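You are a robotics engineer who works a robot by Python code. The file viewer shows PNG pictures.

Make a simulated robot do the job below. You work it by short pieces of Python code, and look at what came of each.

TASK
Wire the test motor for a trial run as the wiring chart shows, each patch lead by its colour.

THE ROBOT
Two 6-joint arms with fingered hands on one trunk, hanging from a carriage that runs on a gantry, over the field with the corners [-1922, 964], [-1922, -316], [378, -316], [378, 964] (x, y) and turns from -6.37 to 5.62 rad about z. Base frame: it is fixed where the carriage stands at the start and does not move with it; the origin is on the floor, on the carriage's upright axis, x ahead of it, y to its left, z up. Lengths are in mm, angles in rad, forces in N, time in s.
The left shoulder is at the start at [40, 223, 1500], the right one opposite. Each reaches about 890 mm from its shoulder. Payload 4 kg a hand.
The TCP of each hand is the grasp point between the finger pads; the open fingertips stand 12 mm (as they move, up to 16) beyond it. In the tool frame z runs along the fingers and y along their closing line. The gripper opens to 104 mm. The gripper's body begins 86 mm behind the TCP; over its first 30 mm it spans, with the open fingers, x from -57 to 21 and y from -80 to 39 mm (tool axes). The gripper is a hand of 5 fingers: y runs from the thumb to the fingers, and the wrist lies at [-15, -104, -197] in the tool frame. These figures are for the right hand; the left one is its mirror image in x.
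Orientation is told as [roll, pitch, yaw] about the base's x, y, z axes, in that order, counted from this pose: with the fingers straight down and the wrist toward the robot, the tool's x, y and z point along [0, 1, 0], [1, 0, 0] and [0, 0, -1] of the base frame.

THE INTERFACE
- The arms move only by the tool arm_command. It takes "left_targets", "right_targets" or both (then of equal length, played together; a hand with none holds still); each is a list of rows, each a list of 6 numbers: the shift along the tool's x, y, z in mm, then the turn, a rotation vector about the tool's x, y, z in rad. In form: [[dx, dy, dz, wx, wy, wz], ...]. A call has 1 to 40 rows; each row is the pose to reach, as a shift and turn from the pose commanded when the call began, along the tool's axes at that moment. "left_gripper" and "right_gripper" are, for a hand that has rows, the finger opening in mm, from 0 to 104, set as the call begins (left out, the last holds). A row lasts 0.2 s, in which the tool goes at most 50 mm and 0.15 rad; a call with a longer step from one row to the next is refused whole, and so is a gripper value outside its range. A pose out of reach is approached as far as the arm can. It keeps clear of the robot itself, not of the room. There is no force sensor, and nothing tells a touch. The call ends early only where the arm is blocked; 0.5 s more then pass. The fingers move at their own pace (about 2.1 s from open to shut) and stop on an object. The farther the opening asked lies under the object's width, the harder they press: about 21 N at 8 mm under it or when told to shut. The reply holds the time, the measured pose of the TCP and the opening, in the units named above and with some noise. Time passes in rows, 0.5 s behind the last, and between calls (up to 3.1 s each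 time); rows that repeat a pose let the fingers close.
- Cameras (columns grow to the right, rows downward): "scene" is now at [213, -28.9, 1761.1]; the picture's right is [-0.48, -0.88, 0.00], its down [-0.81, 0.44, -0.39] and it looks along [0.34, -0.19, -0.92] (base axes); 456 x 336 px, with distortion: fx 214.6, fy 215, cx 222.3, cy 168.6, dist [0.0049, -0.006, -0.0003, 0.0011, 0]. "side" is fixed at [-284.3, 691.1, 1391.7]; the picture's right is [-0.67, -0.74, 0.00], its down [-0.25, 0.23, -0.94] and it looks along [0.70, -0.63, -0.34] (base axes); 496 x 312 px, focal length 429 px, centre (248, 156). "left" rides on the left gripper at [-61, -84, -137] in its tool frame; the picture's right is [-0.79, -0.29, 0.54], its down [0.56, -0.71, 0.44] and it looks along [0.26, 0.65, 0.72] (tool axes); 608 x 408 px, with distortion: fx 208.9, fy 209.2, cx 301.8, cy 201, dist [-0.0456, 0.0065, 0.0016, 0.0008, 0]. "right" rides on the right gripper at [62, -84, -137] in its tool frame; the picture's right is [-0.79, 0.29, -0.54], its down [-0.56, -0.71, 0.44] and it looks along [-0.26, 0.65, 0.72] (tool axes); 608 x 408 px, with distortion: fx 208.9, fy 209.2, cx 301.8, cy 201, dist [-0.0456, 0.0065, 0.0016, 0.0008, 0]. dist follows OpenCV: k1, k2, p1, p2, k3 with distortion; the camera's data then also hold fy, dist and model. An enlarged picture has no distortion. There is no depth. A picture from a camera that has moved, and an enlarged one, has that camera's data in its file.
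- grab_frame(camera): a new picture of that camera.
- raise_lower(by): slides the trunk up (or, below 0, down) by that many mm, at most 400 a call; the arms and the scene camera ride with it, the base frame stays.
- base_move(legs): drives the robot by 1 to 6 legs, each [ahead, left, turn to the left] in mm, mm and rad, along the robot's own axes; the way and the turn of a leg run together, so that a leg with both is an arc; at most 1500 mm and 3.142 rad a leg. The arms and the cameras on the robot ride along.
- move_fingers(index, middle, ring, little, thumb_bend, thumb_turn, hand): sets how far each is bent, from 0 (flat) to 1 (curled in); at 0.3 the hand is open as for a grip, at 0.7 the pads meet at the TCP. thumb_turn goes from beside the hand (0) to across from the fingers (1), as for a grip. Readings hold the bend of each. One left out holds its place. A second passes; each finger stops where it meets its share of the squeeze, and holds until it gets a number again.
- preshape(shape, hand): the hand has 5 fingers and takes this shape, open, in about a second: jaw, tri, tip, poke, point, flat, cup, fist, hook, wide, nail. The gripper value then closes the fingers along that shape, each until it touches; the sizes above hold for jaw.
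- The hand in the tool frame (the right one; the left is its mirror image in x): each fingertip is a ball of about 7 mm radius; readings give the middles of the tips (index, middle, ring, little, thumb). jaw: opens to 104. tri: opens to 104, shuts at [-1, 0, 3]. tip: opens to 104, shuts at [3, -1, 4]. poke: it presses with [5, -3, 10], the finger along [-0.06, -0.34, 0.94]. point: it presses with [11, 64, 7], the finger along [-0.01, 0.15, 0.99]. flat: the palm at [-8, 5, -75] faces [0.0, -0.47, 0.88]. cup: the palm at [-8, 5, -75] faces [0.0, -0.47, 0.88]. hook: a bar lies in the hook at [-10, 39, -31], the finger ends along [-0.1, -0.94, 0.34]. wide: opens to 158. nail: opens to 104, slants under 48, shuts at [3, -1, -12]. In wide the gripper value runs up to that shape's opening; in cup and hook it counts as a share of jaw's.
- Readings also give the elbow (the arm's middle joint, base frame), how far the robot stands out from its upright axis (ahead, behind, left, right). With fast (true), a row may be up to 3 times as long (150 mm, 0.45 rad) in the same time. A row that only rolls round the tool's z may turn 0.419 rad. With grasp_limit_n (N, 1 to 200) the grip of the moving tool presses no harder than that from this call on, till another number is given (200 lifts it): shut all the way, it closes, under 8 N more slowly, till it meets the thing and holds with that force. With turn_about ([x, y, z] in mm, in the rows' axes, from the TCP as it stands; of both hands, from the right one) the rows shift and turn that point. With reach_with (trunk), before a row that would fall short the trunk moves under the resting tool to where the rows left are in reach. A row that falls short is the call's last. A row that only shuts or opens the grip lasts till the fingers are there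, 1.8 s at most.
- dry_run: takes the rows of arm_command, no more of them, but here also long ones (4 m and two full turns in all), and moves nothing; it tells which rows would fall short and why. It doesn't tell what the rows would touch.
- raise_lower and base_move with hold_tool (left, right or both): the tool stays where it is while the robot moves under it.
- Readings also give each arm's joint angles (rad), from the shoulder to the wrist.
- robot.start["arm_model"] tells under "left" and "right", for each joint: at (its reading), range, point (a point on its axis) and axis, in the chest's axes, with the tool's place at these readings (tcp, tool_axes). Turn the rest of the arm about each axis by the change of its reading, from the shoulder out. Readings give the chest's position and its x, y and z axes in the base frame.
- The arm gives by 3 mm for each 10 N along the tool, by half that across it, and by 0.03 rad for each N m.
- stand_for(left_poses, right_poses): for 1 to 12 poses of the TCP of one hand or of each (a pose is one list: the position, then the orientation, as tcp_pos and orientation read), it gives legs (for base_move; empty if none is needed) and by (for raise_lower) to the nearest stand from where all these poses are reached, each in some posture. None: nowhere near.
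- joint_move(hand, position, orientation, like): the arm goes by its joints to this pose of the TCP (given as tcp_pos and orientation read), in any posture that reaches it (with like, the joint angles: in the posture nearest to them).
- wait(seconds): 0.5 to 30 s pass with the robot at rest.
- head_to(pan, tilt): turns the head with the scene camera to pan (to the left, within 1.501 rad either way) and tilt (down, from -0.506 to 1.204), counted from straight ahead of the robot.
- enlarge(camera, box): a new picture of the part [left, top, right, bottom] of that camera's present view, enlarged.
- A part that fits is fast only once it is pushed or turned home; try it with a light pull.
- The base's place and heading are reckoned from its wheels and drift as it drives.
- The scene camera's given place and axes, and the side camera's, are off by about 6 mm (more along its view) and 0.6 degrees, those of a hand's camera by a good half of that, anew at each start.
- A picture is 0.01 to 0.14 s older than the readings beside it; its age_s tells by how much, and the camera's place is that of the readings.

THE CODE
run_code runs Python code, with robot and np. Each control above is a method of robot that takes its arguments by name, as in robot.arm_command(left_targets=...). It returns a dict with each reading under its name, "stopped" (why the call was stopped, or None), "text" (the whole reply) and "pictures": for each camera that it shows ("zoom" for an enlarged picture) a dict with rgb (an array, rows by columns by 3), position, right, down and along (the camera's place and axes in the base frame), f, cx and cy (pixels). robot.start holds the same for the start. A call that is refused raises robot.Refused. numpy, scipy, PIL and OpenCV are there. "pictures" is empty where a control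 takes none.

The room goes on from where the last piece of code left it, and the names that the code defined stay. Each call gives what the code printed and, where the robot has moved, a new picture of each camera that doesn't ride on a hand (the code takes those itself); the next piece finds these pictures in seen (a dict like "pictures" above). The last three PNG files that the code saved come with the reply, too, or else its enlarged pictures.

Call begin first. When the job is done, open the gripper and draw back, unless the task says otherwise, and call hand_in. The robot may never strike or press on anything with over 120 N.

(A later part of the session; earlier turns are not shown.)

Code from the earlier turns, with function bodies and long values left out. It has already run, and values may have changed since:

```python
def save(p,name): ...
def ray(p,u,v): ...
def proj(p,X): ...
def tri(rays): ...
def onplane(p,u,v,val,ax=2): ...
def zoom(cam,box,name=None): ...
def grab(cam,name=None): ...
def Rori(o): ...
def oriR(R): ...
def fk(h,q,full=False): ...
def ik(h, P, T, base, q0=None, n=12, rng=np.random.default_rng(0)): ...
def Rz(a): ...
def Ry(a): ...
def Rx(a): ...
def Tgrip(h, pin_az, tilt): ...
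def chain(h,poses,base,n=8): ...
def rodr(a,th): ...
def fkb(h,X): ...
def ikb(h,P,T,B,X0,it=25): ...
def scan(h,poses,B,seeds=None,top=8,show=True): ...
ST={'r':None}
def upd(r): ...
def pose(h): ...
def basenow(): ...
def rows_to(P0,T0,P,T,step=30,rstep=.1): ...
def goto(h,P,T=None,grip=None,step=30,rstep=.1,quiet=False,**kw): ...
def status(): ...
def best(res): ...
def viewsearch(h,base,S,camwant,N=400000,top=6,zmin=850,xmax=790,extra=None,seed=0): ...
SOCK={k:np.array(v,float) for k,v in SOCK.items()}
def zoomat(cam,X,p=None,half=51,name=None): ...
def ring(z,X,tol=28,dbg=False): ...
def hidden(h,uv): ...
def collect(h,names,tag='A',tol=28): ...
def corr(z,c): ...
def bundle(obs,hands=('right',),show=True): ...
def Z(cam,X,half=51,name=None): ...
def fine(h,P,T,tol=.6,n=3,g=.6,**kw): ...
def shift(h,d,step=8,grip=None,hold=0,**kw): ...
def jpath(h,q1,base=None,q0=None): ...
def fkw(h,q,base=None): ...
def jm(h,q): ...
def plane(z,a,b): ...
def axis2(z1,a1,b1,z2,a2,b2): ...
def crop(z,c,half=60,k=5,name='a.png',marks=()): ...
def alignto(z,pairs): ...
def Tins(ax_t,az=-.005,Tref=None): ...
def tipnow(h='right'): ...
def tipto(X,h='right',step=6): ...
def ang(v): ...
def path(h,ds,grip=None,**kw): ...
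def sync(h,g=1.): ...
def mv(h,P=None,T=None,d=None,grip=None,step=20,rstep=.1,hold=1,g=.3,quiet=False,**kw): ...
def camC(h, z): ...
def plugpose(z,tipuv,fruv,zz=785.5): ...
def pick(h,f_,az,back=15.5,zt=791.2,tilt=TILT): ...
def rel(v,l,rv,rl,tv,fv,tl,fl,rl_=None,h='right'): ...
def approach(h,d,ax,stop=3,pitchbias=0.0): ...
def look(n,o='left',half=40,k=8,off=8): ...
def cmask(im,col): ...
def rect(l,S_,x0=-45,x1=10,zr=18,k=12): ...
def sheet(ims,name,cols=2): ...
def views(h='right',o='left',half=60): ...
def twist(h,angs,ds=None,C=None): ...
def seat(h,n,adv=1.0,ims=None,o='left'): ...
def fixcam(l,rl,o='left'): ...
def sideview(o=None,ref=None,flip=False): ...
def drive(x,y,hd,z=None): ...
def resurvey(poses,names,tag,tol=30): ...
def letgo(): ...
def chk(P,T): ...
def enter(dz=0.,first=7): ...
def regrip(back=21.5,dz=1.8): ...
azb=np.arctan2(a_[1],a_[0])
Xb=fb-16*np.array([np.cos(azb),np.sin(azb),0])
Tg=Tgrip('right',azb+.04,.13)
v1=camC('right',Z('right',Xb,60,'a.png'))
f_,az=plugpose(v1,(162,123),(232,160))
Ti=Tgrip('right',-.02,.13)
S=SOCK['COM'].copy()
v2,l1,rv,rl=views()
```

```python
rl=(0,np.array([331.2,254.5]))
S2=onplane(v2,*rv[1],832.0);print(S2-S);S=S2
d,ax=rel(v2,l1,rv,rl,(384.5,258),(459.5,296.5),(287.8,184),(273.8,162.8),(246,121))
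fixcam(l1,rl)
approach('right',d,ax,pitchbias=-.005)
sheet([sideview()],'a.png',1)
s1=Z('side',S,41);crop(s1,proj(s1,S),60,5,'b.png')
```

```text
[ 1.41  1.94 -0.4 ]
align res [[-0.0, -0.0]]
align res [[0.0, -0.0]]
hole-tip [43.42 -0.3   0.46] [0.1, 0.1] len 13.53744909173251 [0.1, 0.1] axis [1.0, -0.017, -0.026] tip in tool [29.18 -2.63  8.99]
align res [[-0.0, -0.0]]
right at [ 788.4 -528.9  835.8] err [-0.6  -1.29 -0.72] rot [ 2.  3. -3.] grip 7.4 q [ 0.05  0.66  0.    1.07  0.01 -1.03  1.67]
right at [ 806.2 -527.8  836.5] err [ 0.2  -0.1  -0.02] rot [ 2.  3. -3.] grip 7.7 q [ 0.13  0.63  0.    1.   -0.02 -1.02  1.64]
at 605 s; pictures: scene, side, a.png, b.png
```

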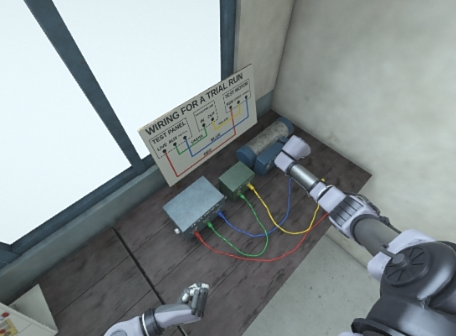

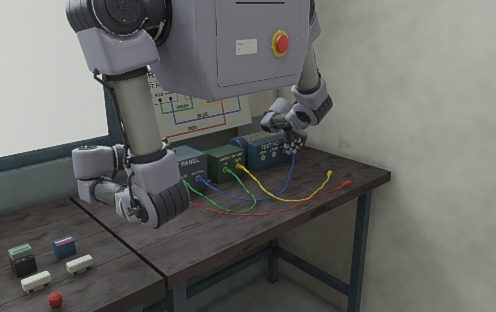

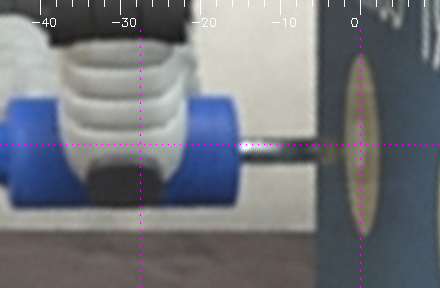

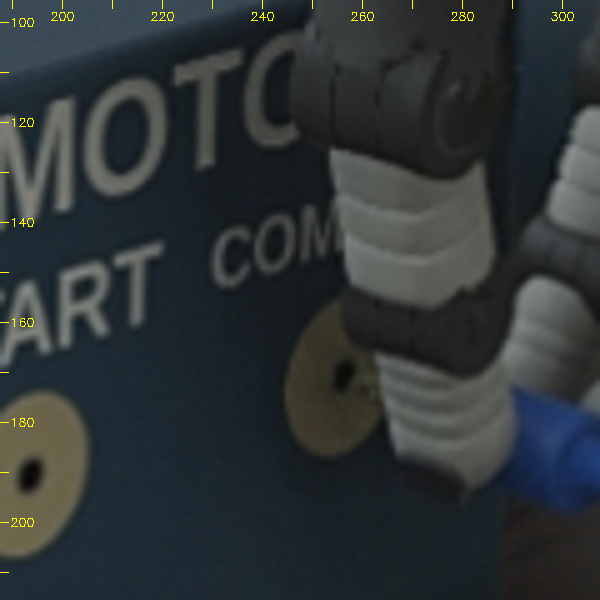

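```python
ims=enter(1.0,first=8);sheet(ims,'a.png')
```

```text
right at [ 812.9 -528.4  835.9] err [-1.1  -0.7  -1.62] rot [ 2.  4. -3.] grip 7.4 q [ 0.16  0.62  0.    0.97 -0.03 -1.02  1.63]
right at [ 815.3 -527.5  837.3] err [-2.7   0.2  -0.52] rot [ 4.  6. -4.] grip 7.4 q [ 0.18  0.62  0.    0.95 -0.04 -1.02  1.62]
err [-1.6  -0.2  -0.12] rot [-4.  2. -1.] grip 7.4
err [-2.4  -0.5  -0.92] rot [0. 0. 5.] grip 7.4
at 615 s; pictures: scene, side, a.png
```

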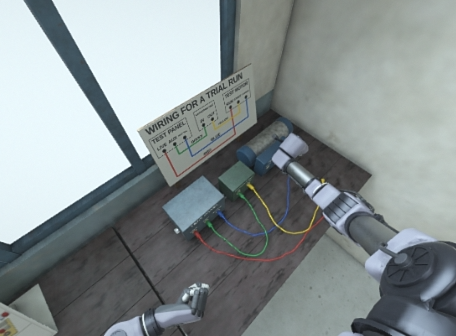

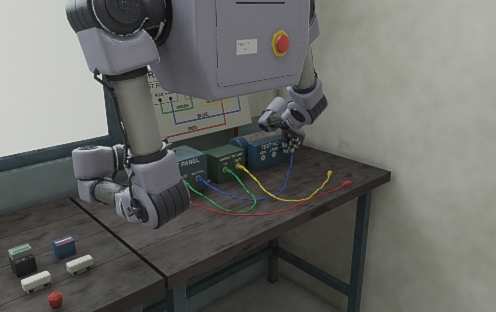

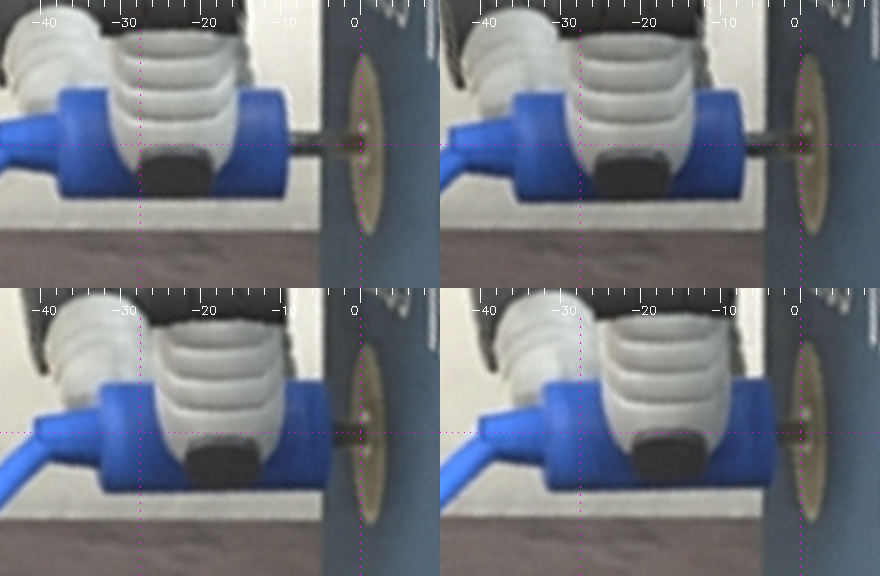

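```python
ims=regrip(back=22,dz=1.3)
seat('right',6,adv=.95,ims=ims)
sheet(ims,'a.png')
```

```text
right at [ 817.1 -524.7  832.7] err [-0.11  0.66 -0.6 ] rot [-1. -3. -1.] grip 26.5 q [ 0.18  0.61  0.    0.94 -0.05 -1.    1.63]
right at [ 817.3 -524.5  832.8] err [ 0.12  0.66 -0.32] rot [ 0. -3.  0.] grip 7.5 q [ 0.18  0.61  0.    0.94 -0.05 -1.    1.63]
[[6.2, 11.4, 4.5], [-10.1, 11.2, 4.1], [-27.4, -5.2, -66.1], [-43.1, -6.8, -71.2], [0.3, -11.9, 2.6]]
right at [ 818.5 -527.2  833.7] err [-2.18 -2.04 -0.62] rot [0. 4. 0.] grip 7.5 q [ 0.19  0.61  0.    0.93 -0.05 -1.    1.62]
err [-3.13 -1.04 -1.22] rot [2. 5. 0.] grip 7.5
err [-3.38  0.36  0.68] rot [-2.  5.  0.] grip 7.5
err [-4.03 -0.74 -0.72] rot [-4.  4. -1.] grip 8.1
err [-2.38 -0.34  0.88] rot [-2.  3.  4.] grip 8.1
err [-4.43 -1.34 -0.12] rot [ 0.  6. -1.] grip 8.1
err [-3.78 -0.34  0.28] rot [-2.  2.  5.] grip 8.2
at 642 s; pictures: scene, side, a.png
```

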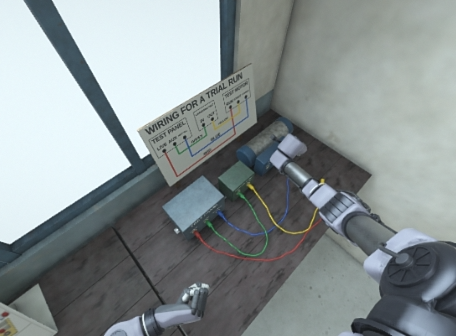

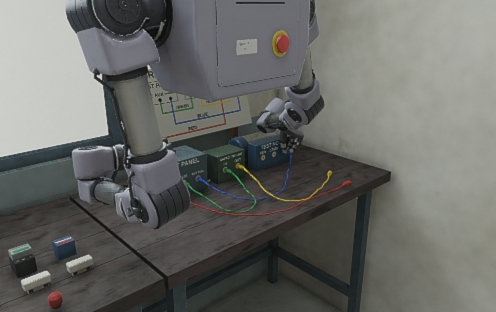

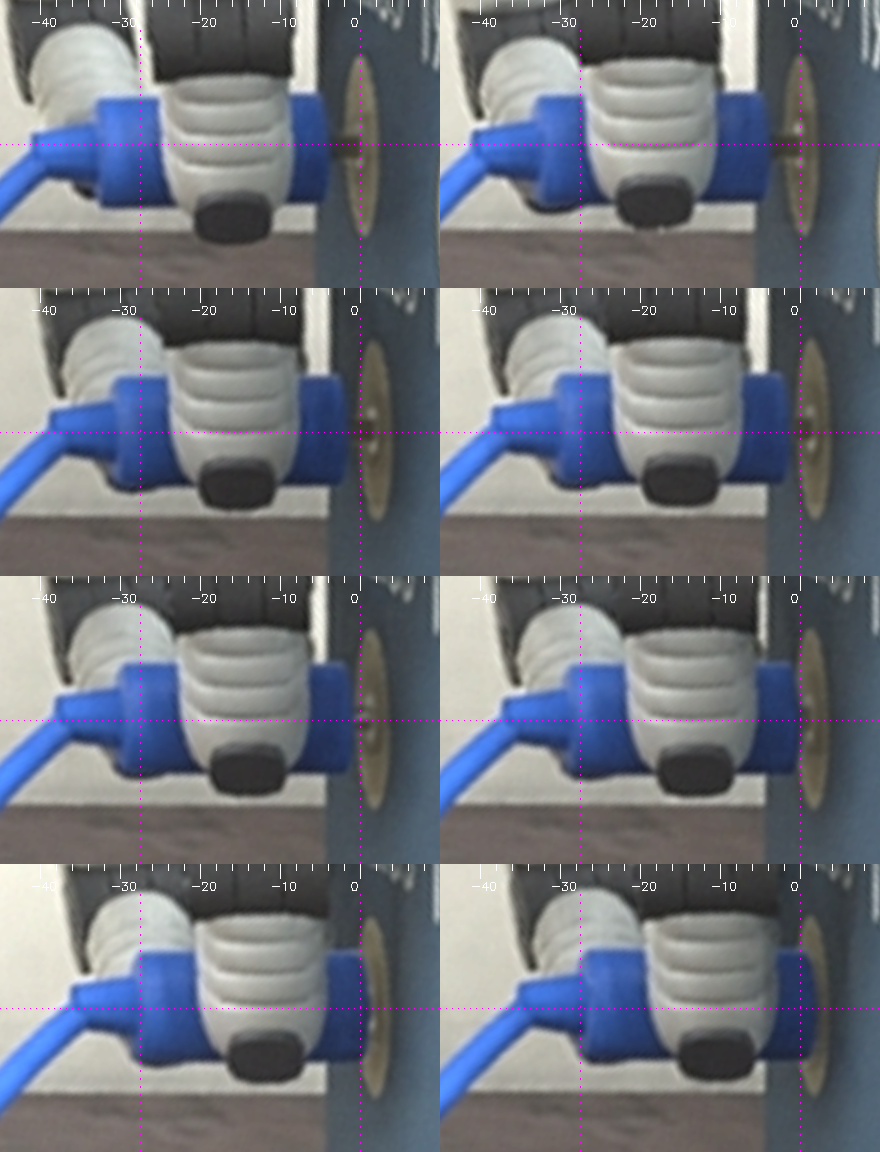

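```python
ims=[]
seat('right',3,adv=.5,ims=ims)
letgo();ims.append(sideview());sheet(ims,'a.png')
SOCK['COM']=S.copy();SOCK['START']=S+[.3,60,0];SOCK['RUN']=S+[.6,120,0]
mv('right',[720,-500,890],Tgrip('right',0,.13),step=20,quiet=True)
mv('right',[660,-500,855],Tgrip('right',-.8,.13),step=20)
v=camC('right',Z('right',[632,-548,785.5],80,'c.png'));p=grab('right','b.png')
```

```text
err [-3.08 -1.04  0.88] rot [ 0. -0.  5.] grip 7.4
err [-3.08 -1.14  0.98] rot [-2.  3.  4.] grip 7.4
err [-3.08 -1.14  0.48] rot [0. 4. 1.] grip 7.4
right at [ 816.4 -525.4  874.6] err [-0.48 -0.24  0.28] rot [-2.  4.  1.] grip 28.8 q [ 0.11  0.68  0.    1.14  0.03 -1.14  1.62]
right at [ 659.3 -500.2  856.4] err [-0.7 -0.2  1.4] rot [4. 4. 2.] grip 28.8 q [-0.19  0.75  0.    1.42  0.23 -1.65  2.42]
at 660 s; pictures: scene, side, a.png, c.png, b.png
```

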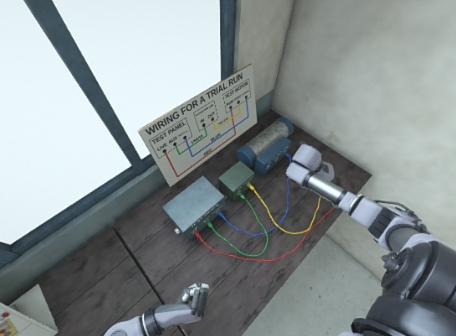

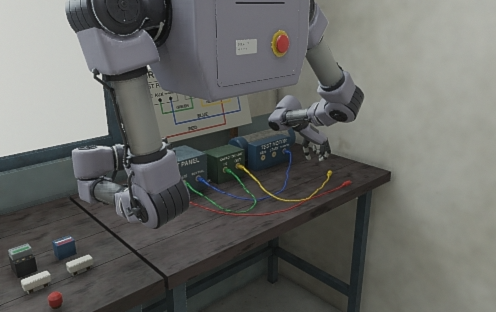

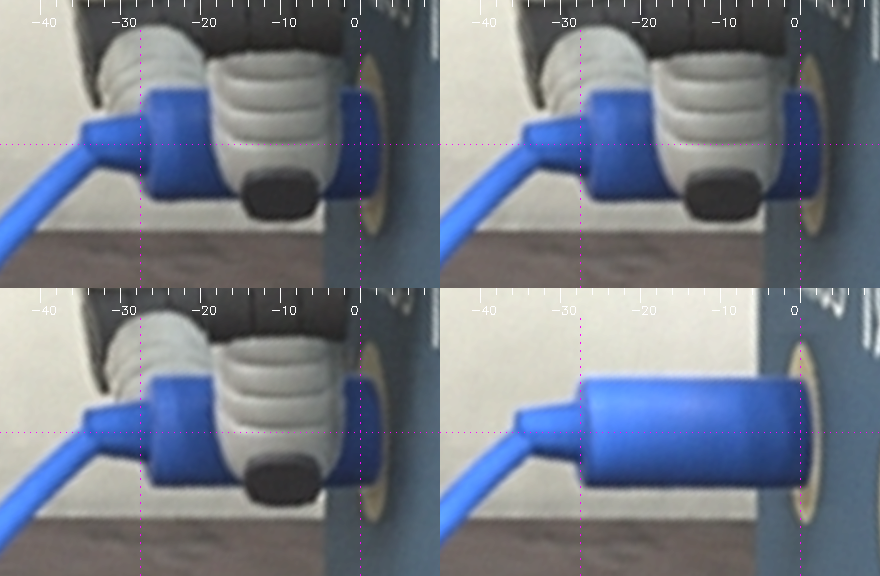

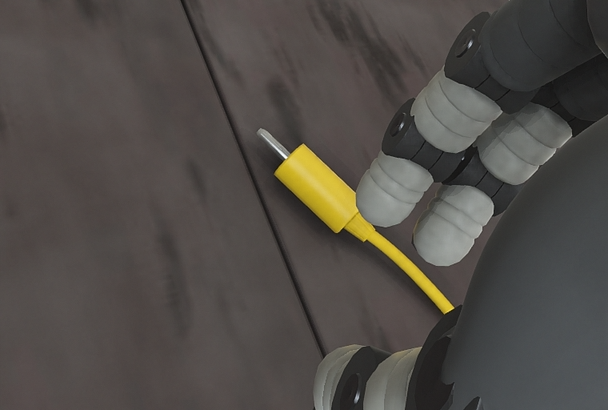

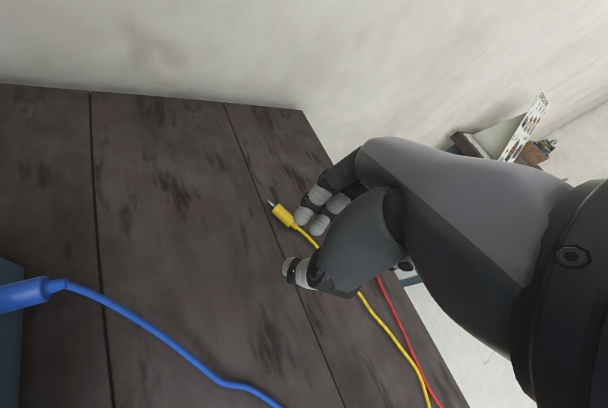

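```python
f_,az=plugpose(v,(260,131),(289,159));a_=f_-onplane(v,349,217,785.5);az=np.arctan2(a_[1],a_[0]);print(az)
X=f_-16*np.array([np.cos(az),np.sin(az),0]);Tg=Tgrip('right',az,.13)
for dz in (5,25): chk(X+[0,0,dz],Tg)
mv('right',X+[0,0,45],Tg,step=15,grip=30)
mv('right',X+[0,0,25],Tg,step=8)
v1=camC('right',Z('right',X,60,'a.png'))
```

```text
tip [ 637.74 -575.97  785.5 ] front [ 631.92 -564.06  785.5 ] len 13.259475540974332 az -1.1165272148915797
-1.1172494741110772
[ 625. -550.  790.] [(array([ 0.06,  0.67,  0.  ,  0.86,  0.22, -1.47,  2.47]), 0.53)]
[ 625. -550.  810.] [(array([-0.  ,  0.71,  0.  ,  0.98,  0.27, -1.54,  2.5 ]), 0.47)]
right at [ 626.4 -550.1  829.4] err [ 1.49 -0.43 -1.1 ] rot [-2.  4.  0.] grip 29.9 q [-0.05  0.76  0.    1.09  0.33 -1.6   2.52]
right at [ 624.5 -549.9  810.7] err [-0.41 -0.23  0.2 ] rot [1. 6. 0.] grip 29.9 q [ 0.    0.71  0.    0.98  0.27 -1.54  2.49]
at 663 s; pictures: scene, side, a.png
```

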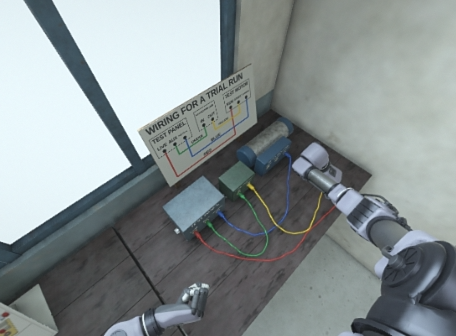

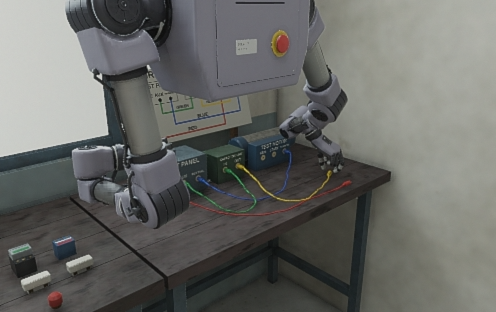

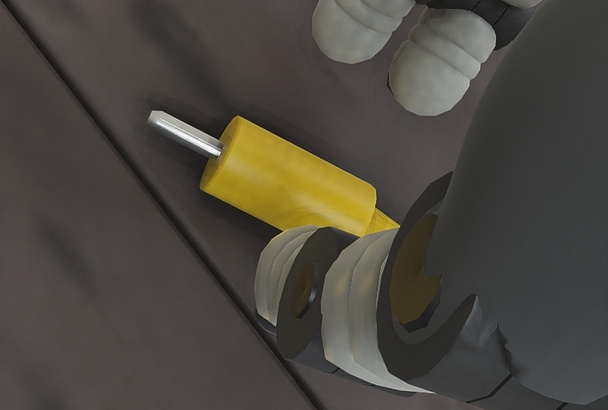

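```python
f_,az=plugpose(v1,(150,117),(219.5,153))
v2=pick('right',f_,az,back=16.5,tilt=.13,zt=791.2)
mv('right',[660,-520,855],Tgrip('right',-.5,.13),step=10,rstep=.08)
Ti=Tgrip('right',-.02,.13);S=SOCK['START'].copy()
mv('right',[745,-470,865],Ti,step=10,rstep=.08)
mv('right',S+[-72,0,5],Ti,step=10)
upd(robot.wait(seconds=.5))
v2,l1,rv,rl=views()
```

```text
tip [ 638.24 -577.92  785.5 ] front [ 632.14 -565.57  785.5 ] len 13.775448193805028 az -1.1121562841876698
right at [ 622.8 -551.2  801. ] err [-2.04 -0.43 -0.2 ] rot [ 0.  2. -4.] grip 29.9 q [ 0.03  0.69  0.    0.92  0.24 -1.51  2.48]
right at [ 625.2 -552.   793.2] err [ 0.36 -1.23  2.  ] rot [ 0. -4. -1.] grip 30.1 q [ 0.05  0.68  0.    0.87  0.22 -1.47  2.47]
right at [ 626.1 -552.   792.2] err [ 1.26 -1.23  1.  ] rot [-1. -5. -1.] grip 8.9 q [ 0.06  0.68  0.    0.87  0.22 -1.47  2.47]
[[5.9, 10.5, 4.3], [-9.8, 11.5, 2.9], [-26.8, -3.6, -65.8], [-42.2, -7.8, -71.7], [-0.2, -11.7, 2.5]]
right at [ 625.4 -550.6  815.9] err [ 0.56  0.17 -0.3 ] rot [-1. -5. -1.] grip 9.3 q [-0.02  0.73  0.    1.02  0.29 -1.55  2.5 ]
right at [ 660.9 -519.7  855.7] err [0.9 0.3 0.7] rot [ 6. -6.  3.] grip 9.3 q [-0.34  0.83  0.    1.48  0.23 -1.42  2.27]
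right at [ 746.5 -469.4  865.7] err [1.5 0.6 0.7] rot [ 3. -1.  2.] grip 9.3 q [-0.23  0.72  0.    1.52  0.04 -1.27  1.84]
right at [ 767.4 -466.3  836.8] err [-0.11 -0.94 -0.2 ] rot [ 1. -1. -2.] grip 8.6 q [-0.1   0.61  0.    1.35 -0.05 -1.21  1.77]
own ring (np.float64(5.281146002590527), array([150.75, 122.47]), array([ 839.51, -467.65,  827.24]), array([22.57, 23.52])) 
other ring (np.float64(6.179045103444479), array([337.75, 255.66]), array([ 839.51, -459.22,  831.35]), array([21.21, 22.38])) pred [333.11 254.76] tip pred [397.99 246.64] [284.3  180.37]
at 676 s; pictures: scene, side, a.png, b.png, c.png
```

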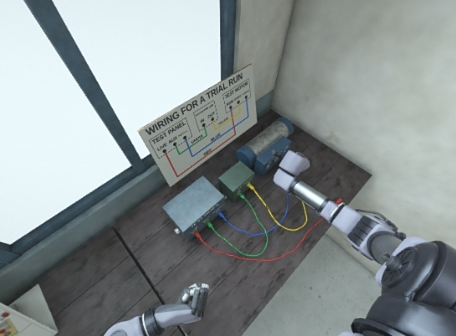

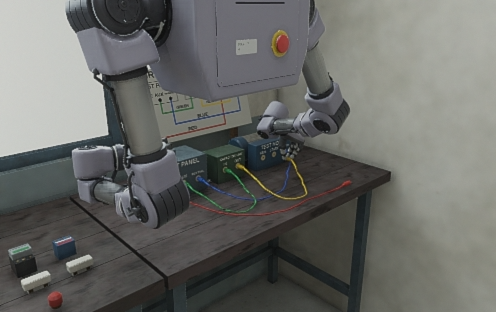

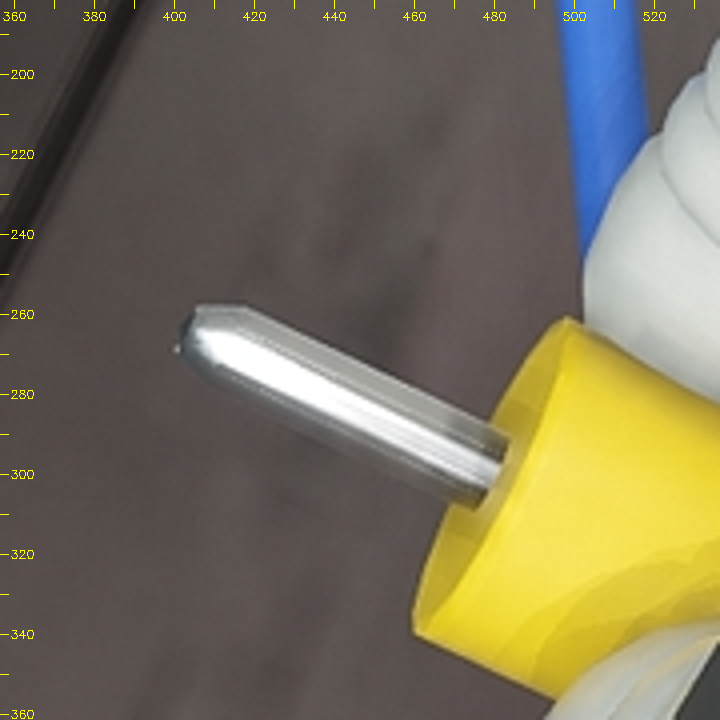

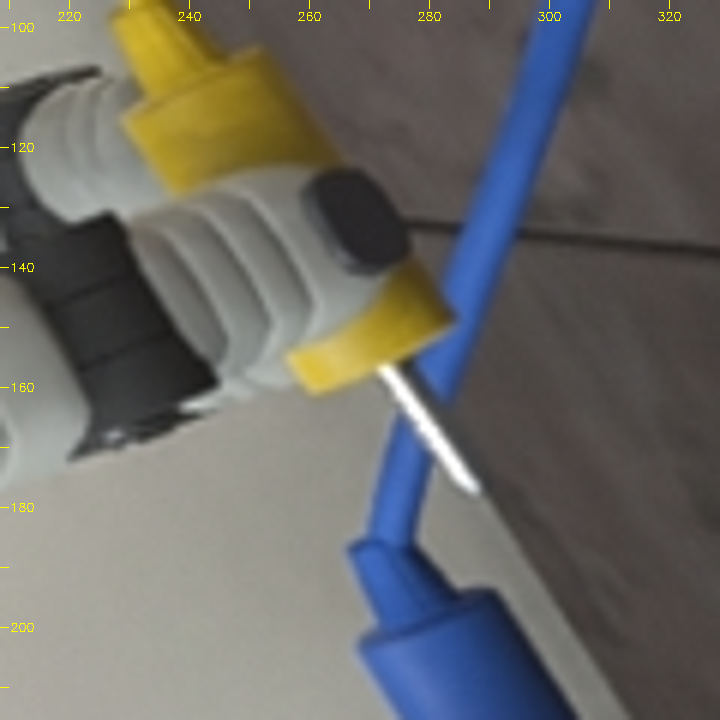

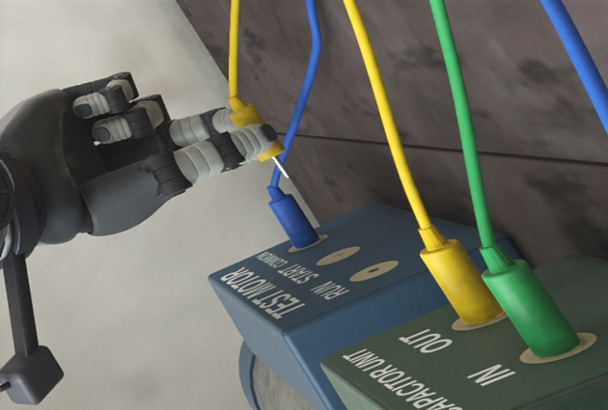

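```python
S2=onplane(v2,*rv[1],832.0);print(S2-S);S=S2
d,ax=rel(v2,l1,rv,rl,(403.5,264),(479,300),(288.3,177),(272.3,154.8),(240.5,109.5))
fixcam(l1,rl)
approach('right',d,ax,pitchbias=-.005)
sheet([sideview()],'a.png',1)
s1=Z('side',S,41);crop(s1,proj(s1,S),60,5,'b.png')
```

```text
[-0.83  0.48  0.  ]
align res [[-0.0, -0.0]]
align res [[-0.0, 0.0]]
hole-tip [44.42 -1.65  0.14] [0.4, 0.4] len 13.345744778207536 [0.4, 0.4] axis [0.999, 0.004, -0.049] tip in tool [25.84 -2.96  8.51]
align res [[-0.0, -0.0]]
right at [ 790.  -467.4  835.6] err [-1.68 -0.44 -0.29] rot [-7.  2.  3.] grip 8.6 q [-0.03  0.58  0.    1.27 -0.09 -1.16  1.78]
right at [ 807.9 -467.   837.1] err [-0.78  0.04  1.21] rot [-7.  2.  3.] grip 9.2 q [ 0.04  0.56  0.    1.21 -0.12 -1.15  1.75]
at 678 s; pictures: scene, side, a.png, b.png
```

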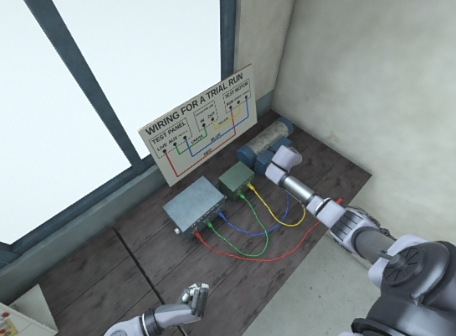

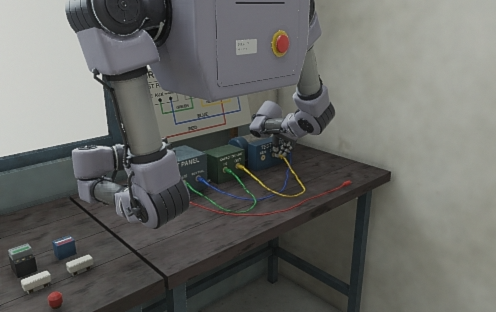

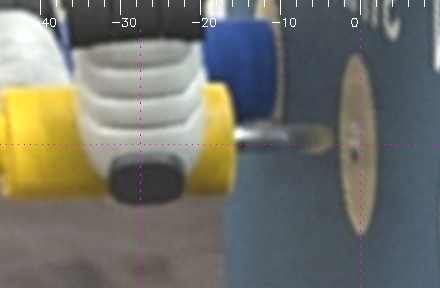

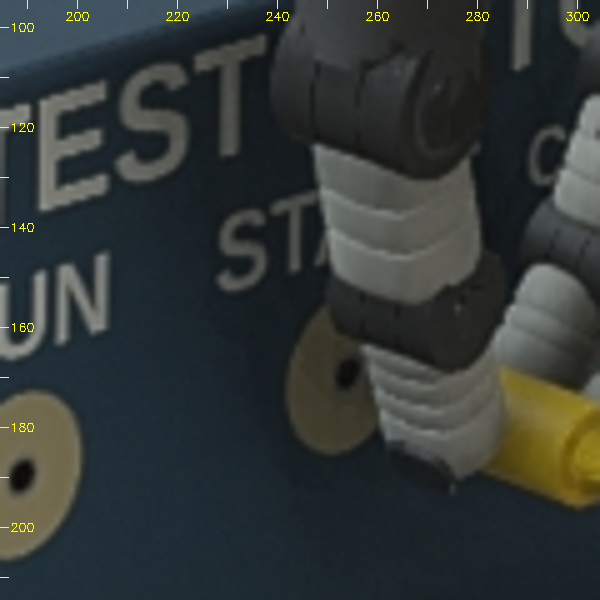

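```python
ims=enter(-.5,first=8);sheet(ims,'a.png')
```

```text
right at [ 814.2 -468.3  834.9] err [-2.48 -1.26 -0.49] rot [-7.  4.  3.] grip 9.1 q [ 0.07  0.55  0.    1.18 -0.13 -1.14  1.74]
right at [ 819.3 -467.6  835.3] err [-1.38 -0.56 -0.39] rot [1. 1. 1.] grip 8.7 q [ 0.09  0.55  0.    1.16 -0.12 -1.14  1.73]
err [-1.88 -0.16 -1.49] rot [-8.  2.  5.] grip 9.7
err [-2.18  0.24  0.21] rot [-7.  5.  1.] grip 9.7
at 689 s; pictures: scene, side, a.png
```

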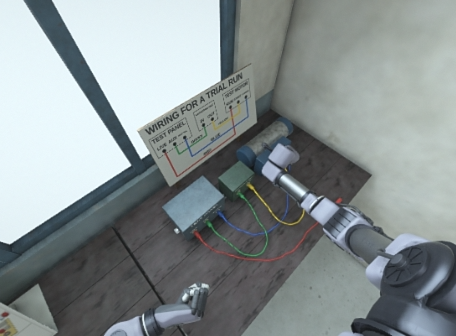

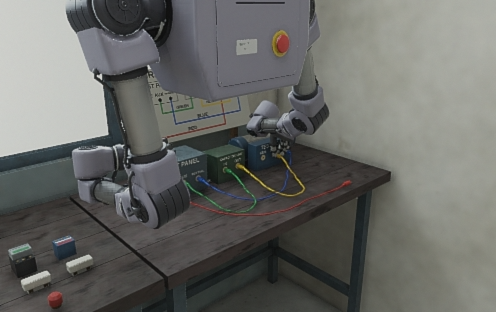

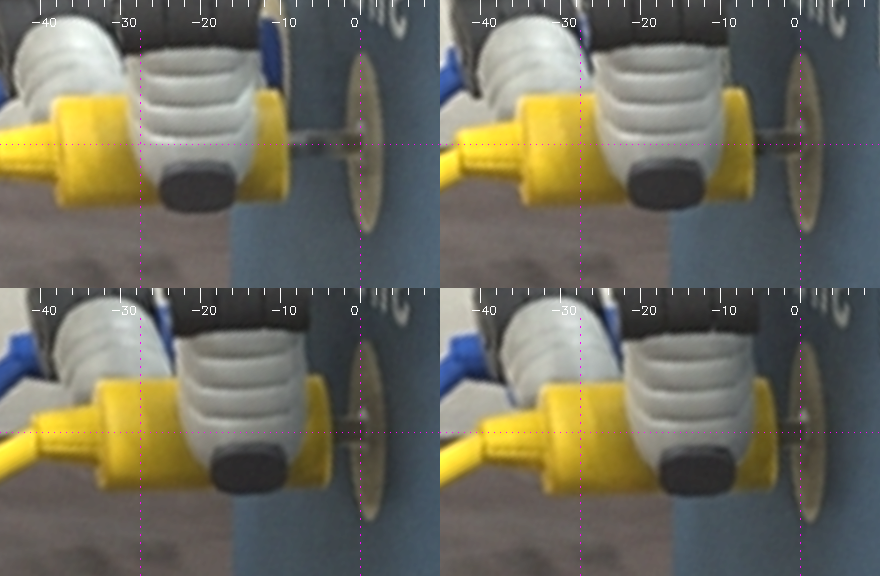

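```python
ims=regrip(back=22,dz=1.3)
seat('right',6,adv=.95,ims=ims)
sheet(ims,'a.png')
```

```text
right at [ 817.  -463.9  833.4] err [0.32 0.99 0.1 ] rot [-1. -3.  4.] grip 26.8 q [ 0.08  0.54  0.    1.16 -0.12 -1.14  1.7 ]
right at [ 816.3 -466.   834.8] err [-0.48 -1.41  1.47] rot [ 0. -2.  3.] grip 8.0 q [ 0.08  0.54  0.    1.16 -0.12 -1.14  1.7 ]
[[6.5, 10.3, 3.9], [-10.4, 9.8, 4.7], [-27.1, -5.2, -65.5], [-43.8, -7.1, -70.8], [-0.1, -12.1, 1.7]]
right at [ 817.2 -465.4  834.6] err [-3.08 -0.81  0.07] rot [ 0. -0.  1.] grip 7.9 q [ 0.09  0.54  0.    1.16 -0.12 -1.15  1.7 ]
err [-4.33 -0.71  0.57] rot [-2.  2.  1.] grip 7.9
err [-4.78 -0.81  0.57] rot [-1.  5.  2.] grip 8.1
err [-4.03 -1.51 -0.43] rot [-1.  4. -5.] grip 8.1
err [-3.48 -0.91  0.67] rot [-1.  2. -3.] grip 8.1
err [-4.63 -1.41  0.37] rot [-2.  5.  1.] grip 8.2
err [-4.98 -1.61  0.67] rot [-3.  7. -2.] grip 8.2
at 715 s; pictures: scene, side, a.png
```

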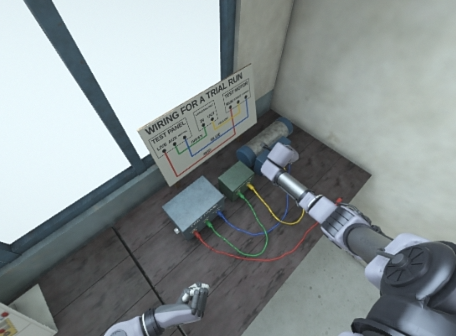

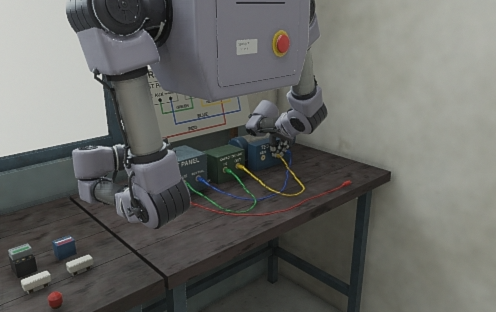

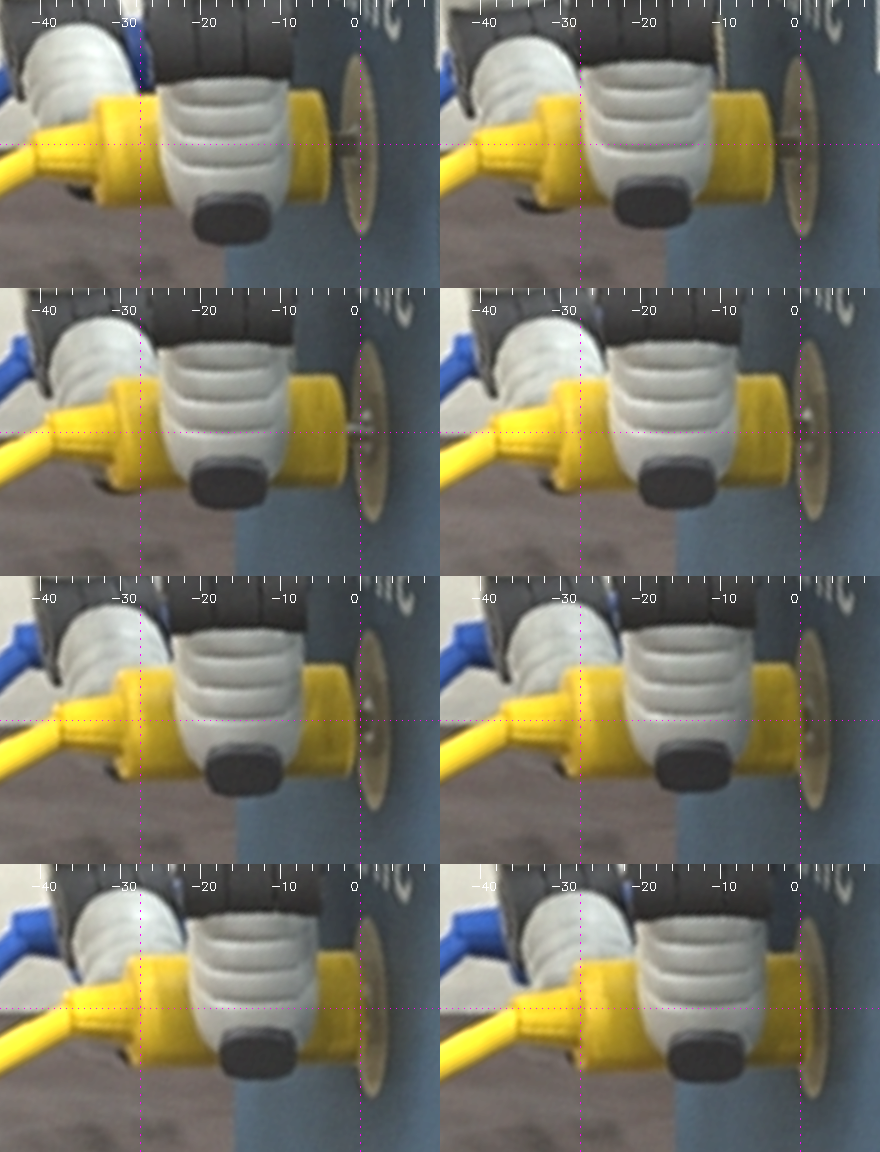

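```python
ims=[]
mv('right',d=[-.5,-1.1,.5],step=1,g=0,hold=1)
seat('right',4,adv=.55,ims=ims)
sheet(ims,'a.png')
```

```text
right at [ 821.  -466.3  835.7] err [-4.48 -0.61  0.67] rot [-1.  7. -2.] grip 8.1 q [ 0.11  0.54  0.    1.14 -0.13 -1.15  1.69]
err [-3.13 -1.61  0.47] rot [-4.  6.  2.] grip 7.5
err [-3.18 -1.51  0.77] rot [-3.  4.  1.] grip 7.6
err [-3.73 -1.11  1.27] rot [-5.  6. -1.] grip 7.6
err [-4.08 -1.51  1.47] rot [-6.  1.  5.] grip 6.7
at 729 s; pictures: scene, side, a.png
```

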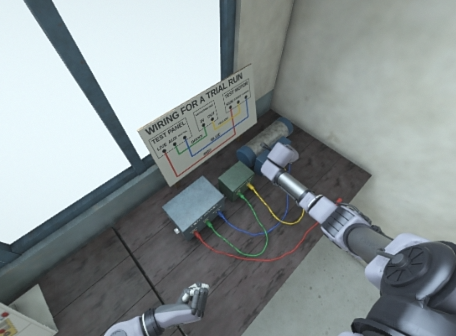

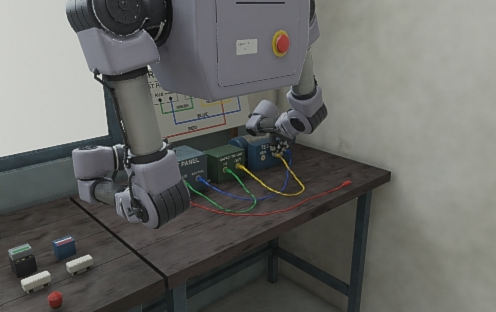

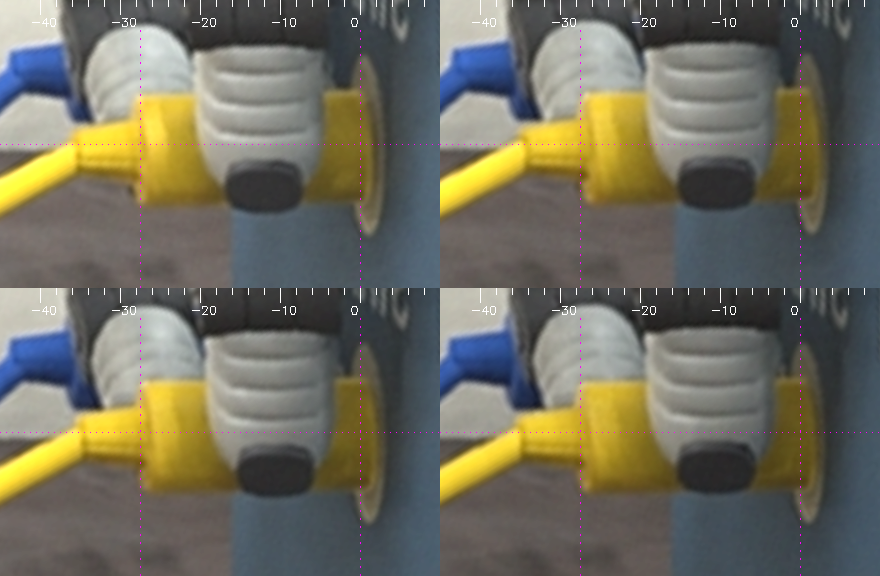

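```python
mv('right',d=[-1,0,0],g=0,quiet=True)
letgo();sheet([sideview()],'a.png',1)
SOCK['START']=S.copy()
mv('right',[700,-470,900],Tgrip('right',0,.13),step=20,quiet=True)
mv('right',[590,-490,860],Tgrip('right',-.8,.13),step=20)
v=camC('right',Z('right',[518,-535,785.5],80,'c.png'));p=grab('right','b.png')
```

```text
right at [ 813.7 -466.6  875.7] err [-1.98 -0.91  0.67] rot [-5.  1.  5.] grip 29.0 q [ 0.03  0.61  0.    1.34 -0.05 -1.27  1.7 ]
right at [ 590.4 -489.5  859.4] err [ 0.4  0.5 -0.6] rot [-0. -1. -1.] grip 29.0 q [-0.55  0.92  0.    1.68  0.42 -1.58  2.67]
at 738 s; pictures: scene, side, a.png, c.png, b.png
```

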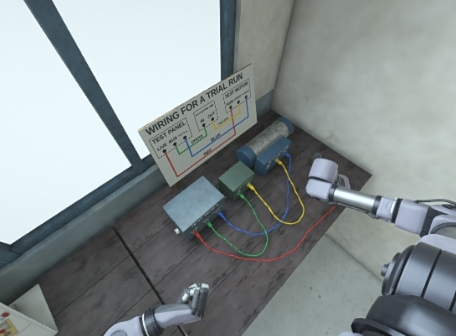

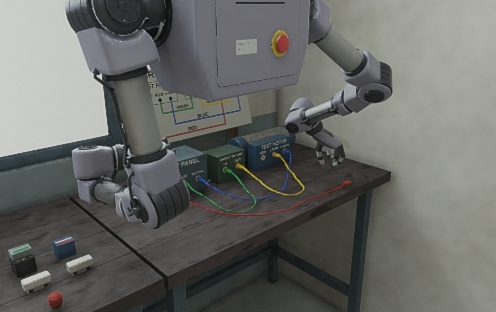

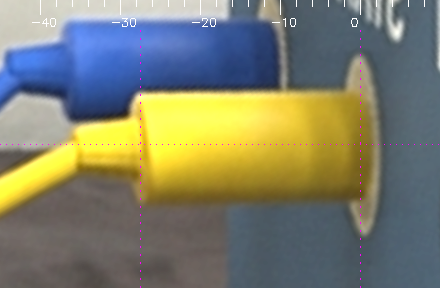

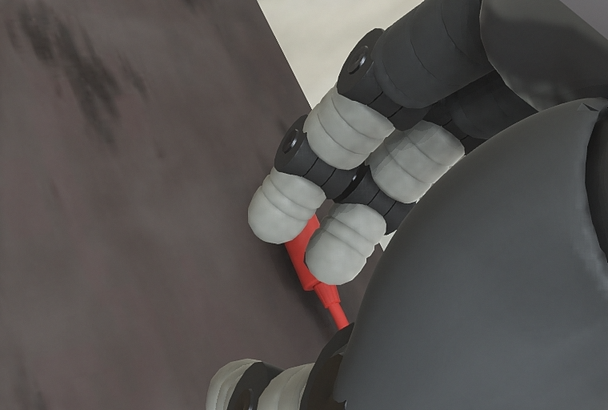

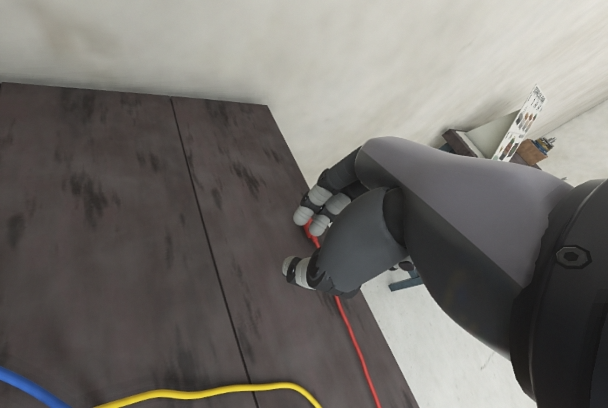

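```python
re_=onplane(v,322,281,785.5);bt=onplane(v,334,304,785.5);print(re_,bt)
az=-1.52;X=re_+11.5*np.array([np.cos(az),np.sin(az),0]);Tg=Tgrip('right',az,.13)
def chk2(P,T,b=None):
    s=ik('right',P,T,basenow() if b is None else b,q0=ST['r']['right_joint angles'],n=1);print(np.round(P),[(a[0],round(a[1],2),a[2][3].round()) for a in s])
for b in (basenow(),np.array([372,150,1400,-.2]),np.array([372,150,1385,-.1])):
    print(b)
    for dz in (5,30): chk2(X+[0,0,dz],Tg,b)
    chk2([560,-480,840],Tgrip('right',-.8,.13),b);chk2([680,-420,880],Tgrip('right',-.1,.13),b);chk2([822,-405,835],Ti,b)
```

```text
[ 525.06 -507.78  785.5 ] [ 524.72 -499.12  785.5 ]
[ 369.8   148.5  1383.6     0.05]
[ 526. -519.  790.] [(array([-0.27,  0.79,  0.  ,  1.16,  0.62, -1.62,  2.93]), 0.08, array([ 397., -318., 1142.]))]
[ 526. -519.  816.] [(array([-0.36,  0.87,  0.  ,  1.3 ,  0.73, -1.65,  3.  ]), 0.0, array([ 383., -338., 1166.]))]
[ 560 -480  840] [(array([-0.62,  0.88,  0.  ,  1.69,  0.37, -1.53,  2.71]), 0.3, array([ 330., -342., 1188.]))]
[ 680 -420  880] [(array([-0.49,  0.76,  0.  ,  1.83,  0.04, -1.43,  2.09]), 0.57, array([ 343., -314., 1149.]))]
[ 822 -405  835] [(array([ 0.08,  0.43,  0.  ,  1.27, -0.23, -1.28,  1.72]), 0.72, array([ 484., -214., 1075.]))]
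[ 372.   150.  1400.    -0.2]
[ 526. -519.  790.] [(array([ 0.24,  0.5 ,  0.  ,  0.79,  0.09, -1.61,  2.64]), 0.36, array([ 434., -259., 1115.]))]
[ 526. -519.  816.] [(array([ 0.18,  0.54,  0.  ,  0.95,  0.14, -1.72,  2.66]), 0.28, array([ 413., -266., 1115.]))]
[ 560 -480  840] [(array([-0.11,  0.49,  0.  ,  1.43, -0.11, -1.6 ,  2.21]), 0.41, array([ 332., -235., 1095.]))]
[ 680 -420  880] [(array([-0.05,  0.34,  0.  ,  1.59, -0.3 , -1.38,  1.59]), 0.62, array([ 359., -193., 1075.]))]
[ 822 -405  835] [(array([ 0.39,  0.16,  0.  ,  0.92, -0.52, -1.1 ,  1.58]), 0.56, array([ 511., -160., 1098.]))]
[ 372.   150.  1385.    -0.1]
[ 526. -519.  790.] [(array([ 0.02,  0.63,  0.  ,  1.02,  0.31, -1.69,  2.75]), 0.25, array([ 406., -282., 1108.]))]
[ 526. -519.  816.] [(array([-0.04,  0.68,  0.  ,  1.16,  0.38, -1.77,  2.79]), 0.21, array([ 388., -294., 1117.]))]
[ 560 -480  840] [(array([-0.3 ,  0.65,  0.  ,  1.58,  0.1 , -1.64,  2.38]), 0.37, array([ 317., -279., 1115.]))]
[ 680 -420  880] [(array([-0.2 ,  0.51,  0.  ,  1.72, -0.16, -1.45,  1.75]), 0.55, array([ 343., -239., 1084.]))]
[ 822 -405  835] [(array([ 0.27,  0.27,  0.  ,  1.11, -0.39, -1.21,  1.6 ]), 0.67, array([ 498., -178., 1073.]))]
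at 738 s; pictures: none, as the robot has not moved
```

```python
upd(robot.base_move(legs=[[0,0,-.15]]));upd(robot.wait(seconds=.5));sync('right');sync('left');status()
mv('right',X+[0,0,45],Tgrip('right',-1.3,.13),step=15,grip=30)
mv('right',X+[0,0,25],Tg,step=8)
v1=camC('right',Z('right',X,60,'a.png'))
```

```text
base [ 369.9  148.5 1383.6   -0.1] out [376.0, 116.0, 287.0, 691.0] t 739.5
left [662.3, 55.5, 1008.8] [1.479, -0.05, -2.871] 0.0 [-0.157, -0.162, 0.0, 1.597, -1.813, 1.843, -0.056] elb [405.1, 313.1, 1046.0]
right [490.0, -514.6, 860.8] [0.129, 0.001, -2.523] 29.0 [-0.552, 0.918, 0.0, 1.677, 0.419, -1.578, 2.669] elb [277.6, -339.1, 1194.9]
right at [ 527.2 -521.8  830. ] err [ 1.55 -2.53 -0.5 ] rot [-1. -3.  3.] grip 30.5 q [-0.15  0.71  0.    1.32  0.33 -1.74  2.68]
right at [ 527.1 -519.3  810.3] err [ 1.45 -0.03 -0.2 ] rot [3. 1. 4.] grip 30.5 q [-0.01  0.66  0.    1.12  0.35 -1.76  2.77]
at 742 s; pictures: scene, side, a.png
```

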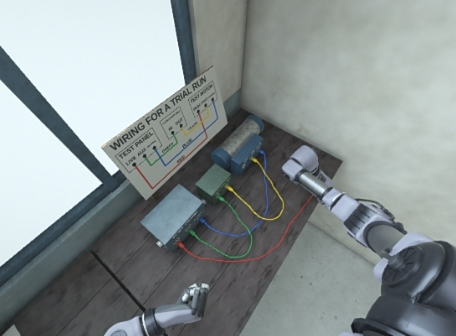

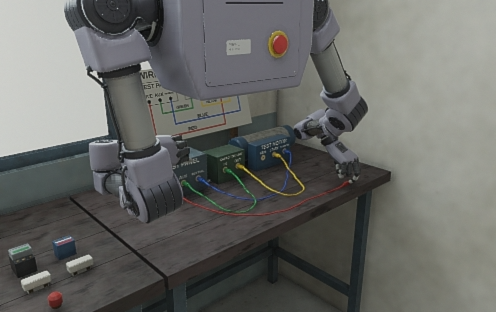

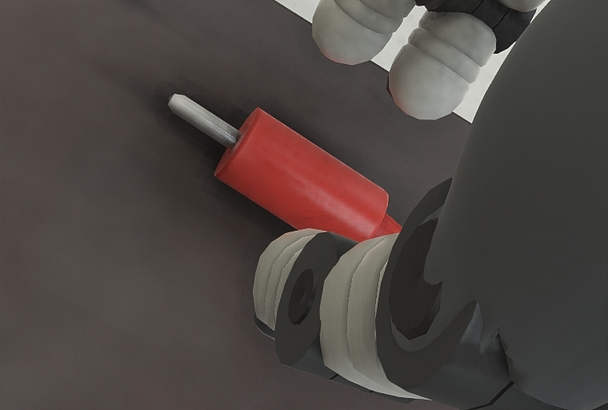

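```python
f_,az=plugpose(v1,(171,100),(236,143))
v2=pick('right',f_,az,back=16.5,tilt=.13,zt=791.2)
mv('right',[570,-480,860],Tgrip('right',-.8,.13),step=10,rstep=.08)
Ti=Tgrip('right',-.02,.13);S=SOCK['START']+[.3,60,0]
mv('right',[690,-415,905],Ti,step=12,rstep=.08)
mv('right',[750,-405,880],Ti,step=10)
mv('right',S+[-72,0,5],Ti,step=10)
upd(robot.wait(seconds=.5))
v2,l1,rv,rl=views()
```

```text
tip [ 520.63 -549.32  785.5 ] front [ 521.43 -535.45  785.5 ] len 13.900708144159061 az -1.6287399658595862
right at [ 523.5 -519.3  800. ] err [ 1.11 -0.33 -1.2 ] rot [ 4.  1. -4.] grip 30.5 q [ 0.04  0.65  0.    1.02  0.38 -1.75  2.83]
right at [ 522.4 -519.3  792.6] err [ 0.01 -0.33  1.4 ] rot [ 4.  4. -3.] grip 30.9 q [ 0.07  0.64  0.    0.97  0.36 -1.73  2.81]
right at [ 522.8 -519.6  792.5] err [ 0.41 -0.63  1.3 ] rot [ 1.  2. -2.] grip 8.9 q [ 0.07  0.64  0.    0.97  0.36 -1.72  2.81]
[[6.0, 10.6, 4.1], [-9.6, 10.7, 2.4], [-26.4, -4.1, -66.2], [-43.1, -6.8, -71.1], [-0.4, -13.5, 3.2]]
right at [ 521.8 -519.2  815.4] err [-0.59 -0.23 -0.8 ] rot [ 3.  1. -3.] grip 8.2 q [-0.    0.69  0.    1.11  0.43 -1.8   2.86]
right at [ 570.  -479.5  858.8] err [ 0.   0.5 -1.2] rot [ 1. -2.  1.] grip 8.1 q [-0.29  0.68  0.    1.63  0.12 -1.7   2.38]
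right at [ 689.5 -415.1  904.7] err [-0.5 -0.1 -0.3] rot [-4. -4.  4.] grip 8.1 q [-0.2   0.53  0.    1.79 -0.14 -1.48  1.67]
right at [ 749.  -405.8  879.3] err [-1.  -0.8 -0.7] rot [-4. -4.  2.] grip 8.1 q [ 0.02  0.37  0.    1.55 -0.28 -1.41  1.58]
right at [ 767.6 -404.8  836.7] err [ 0.62  0.09 -0.3 ] rot [-4. -4.  2.] grip 8.1 q [ 0.09  0.31  0.    1.34 -0.35 -1.27  1.61]
own ring (np.float64(15.66027599725434), array([164.13, 115.39]), array([ 838.98, -414.33,  819.51]), array([23.46, 24.88])) 
other ring (np.float64(0.3405863833006236), array([350.65, 276.52]), array([ 838.98, -405.03,  831.69]), array([21.85, 22.82])) pred [349.99 276.86] tip pred [387.54 250.67] [279.95 176.34]
at 758 s; pictures: scene, side, a.png, b.png, c.png
```

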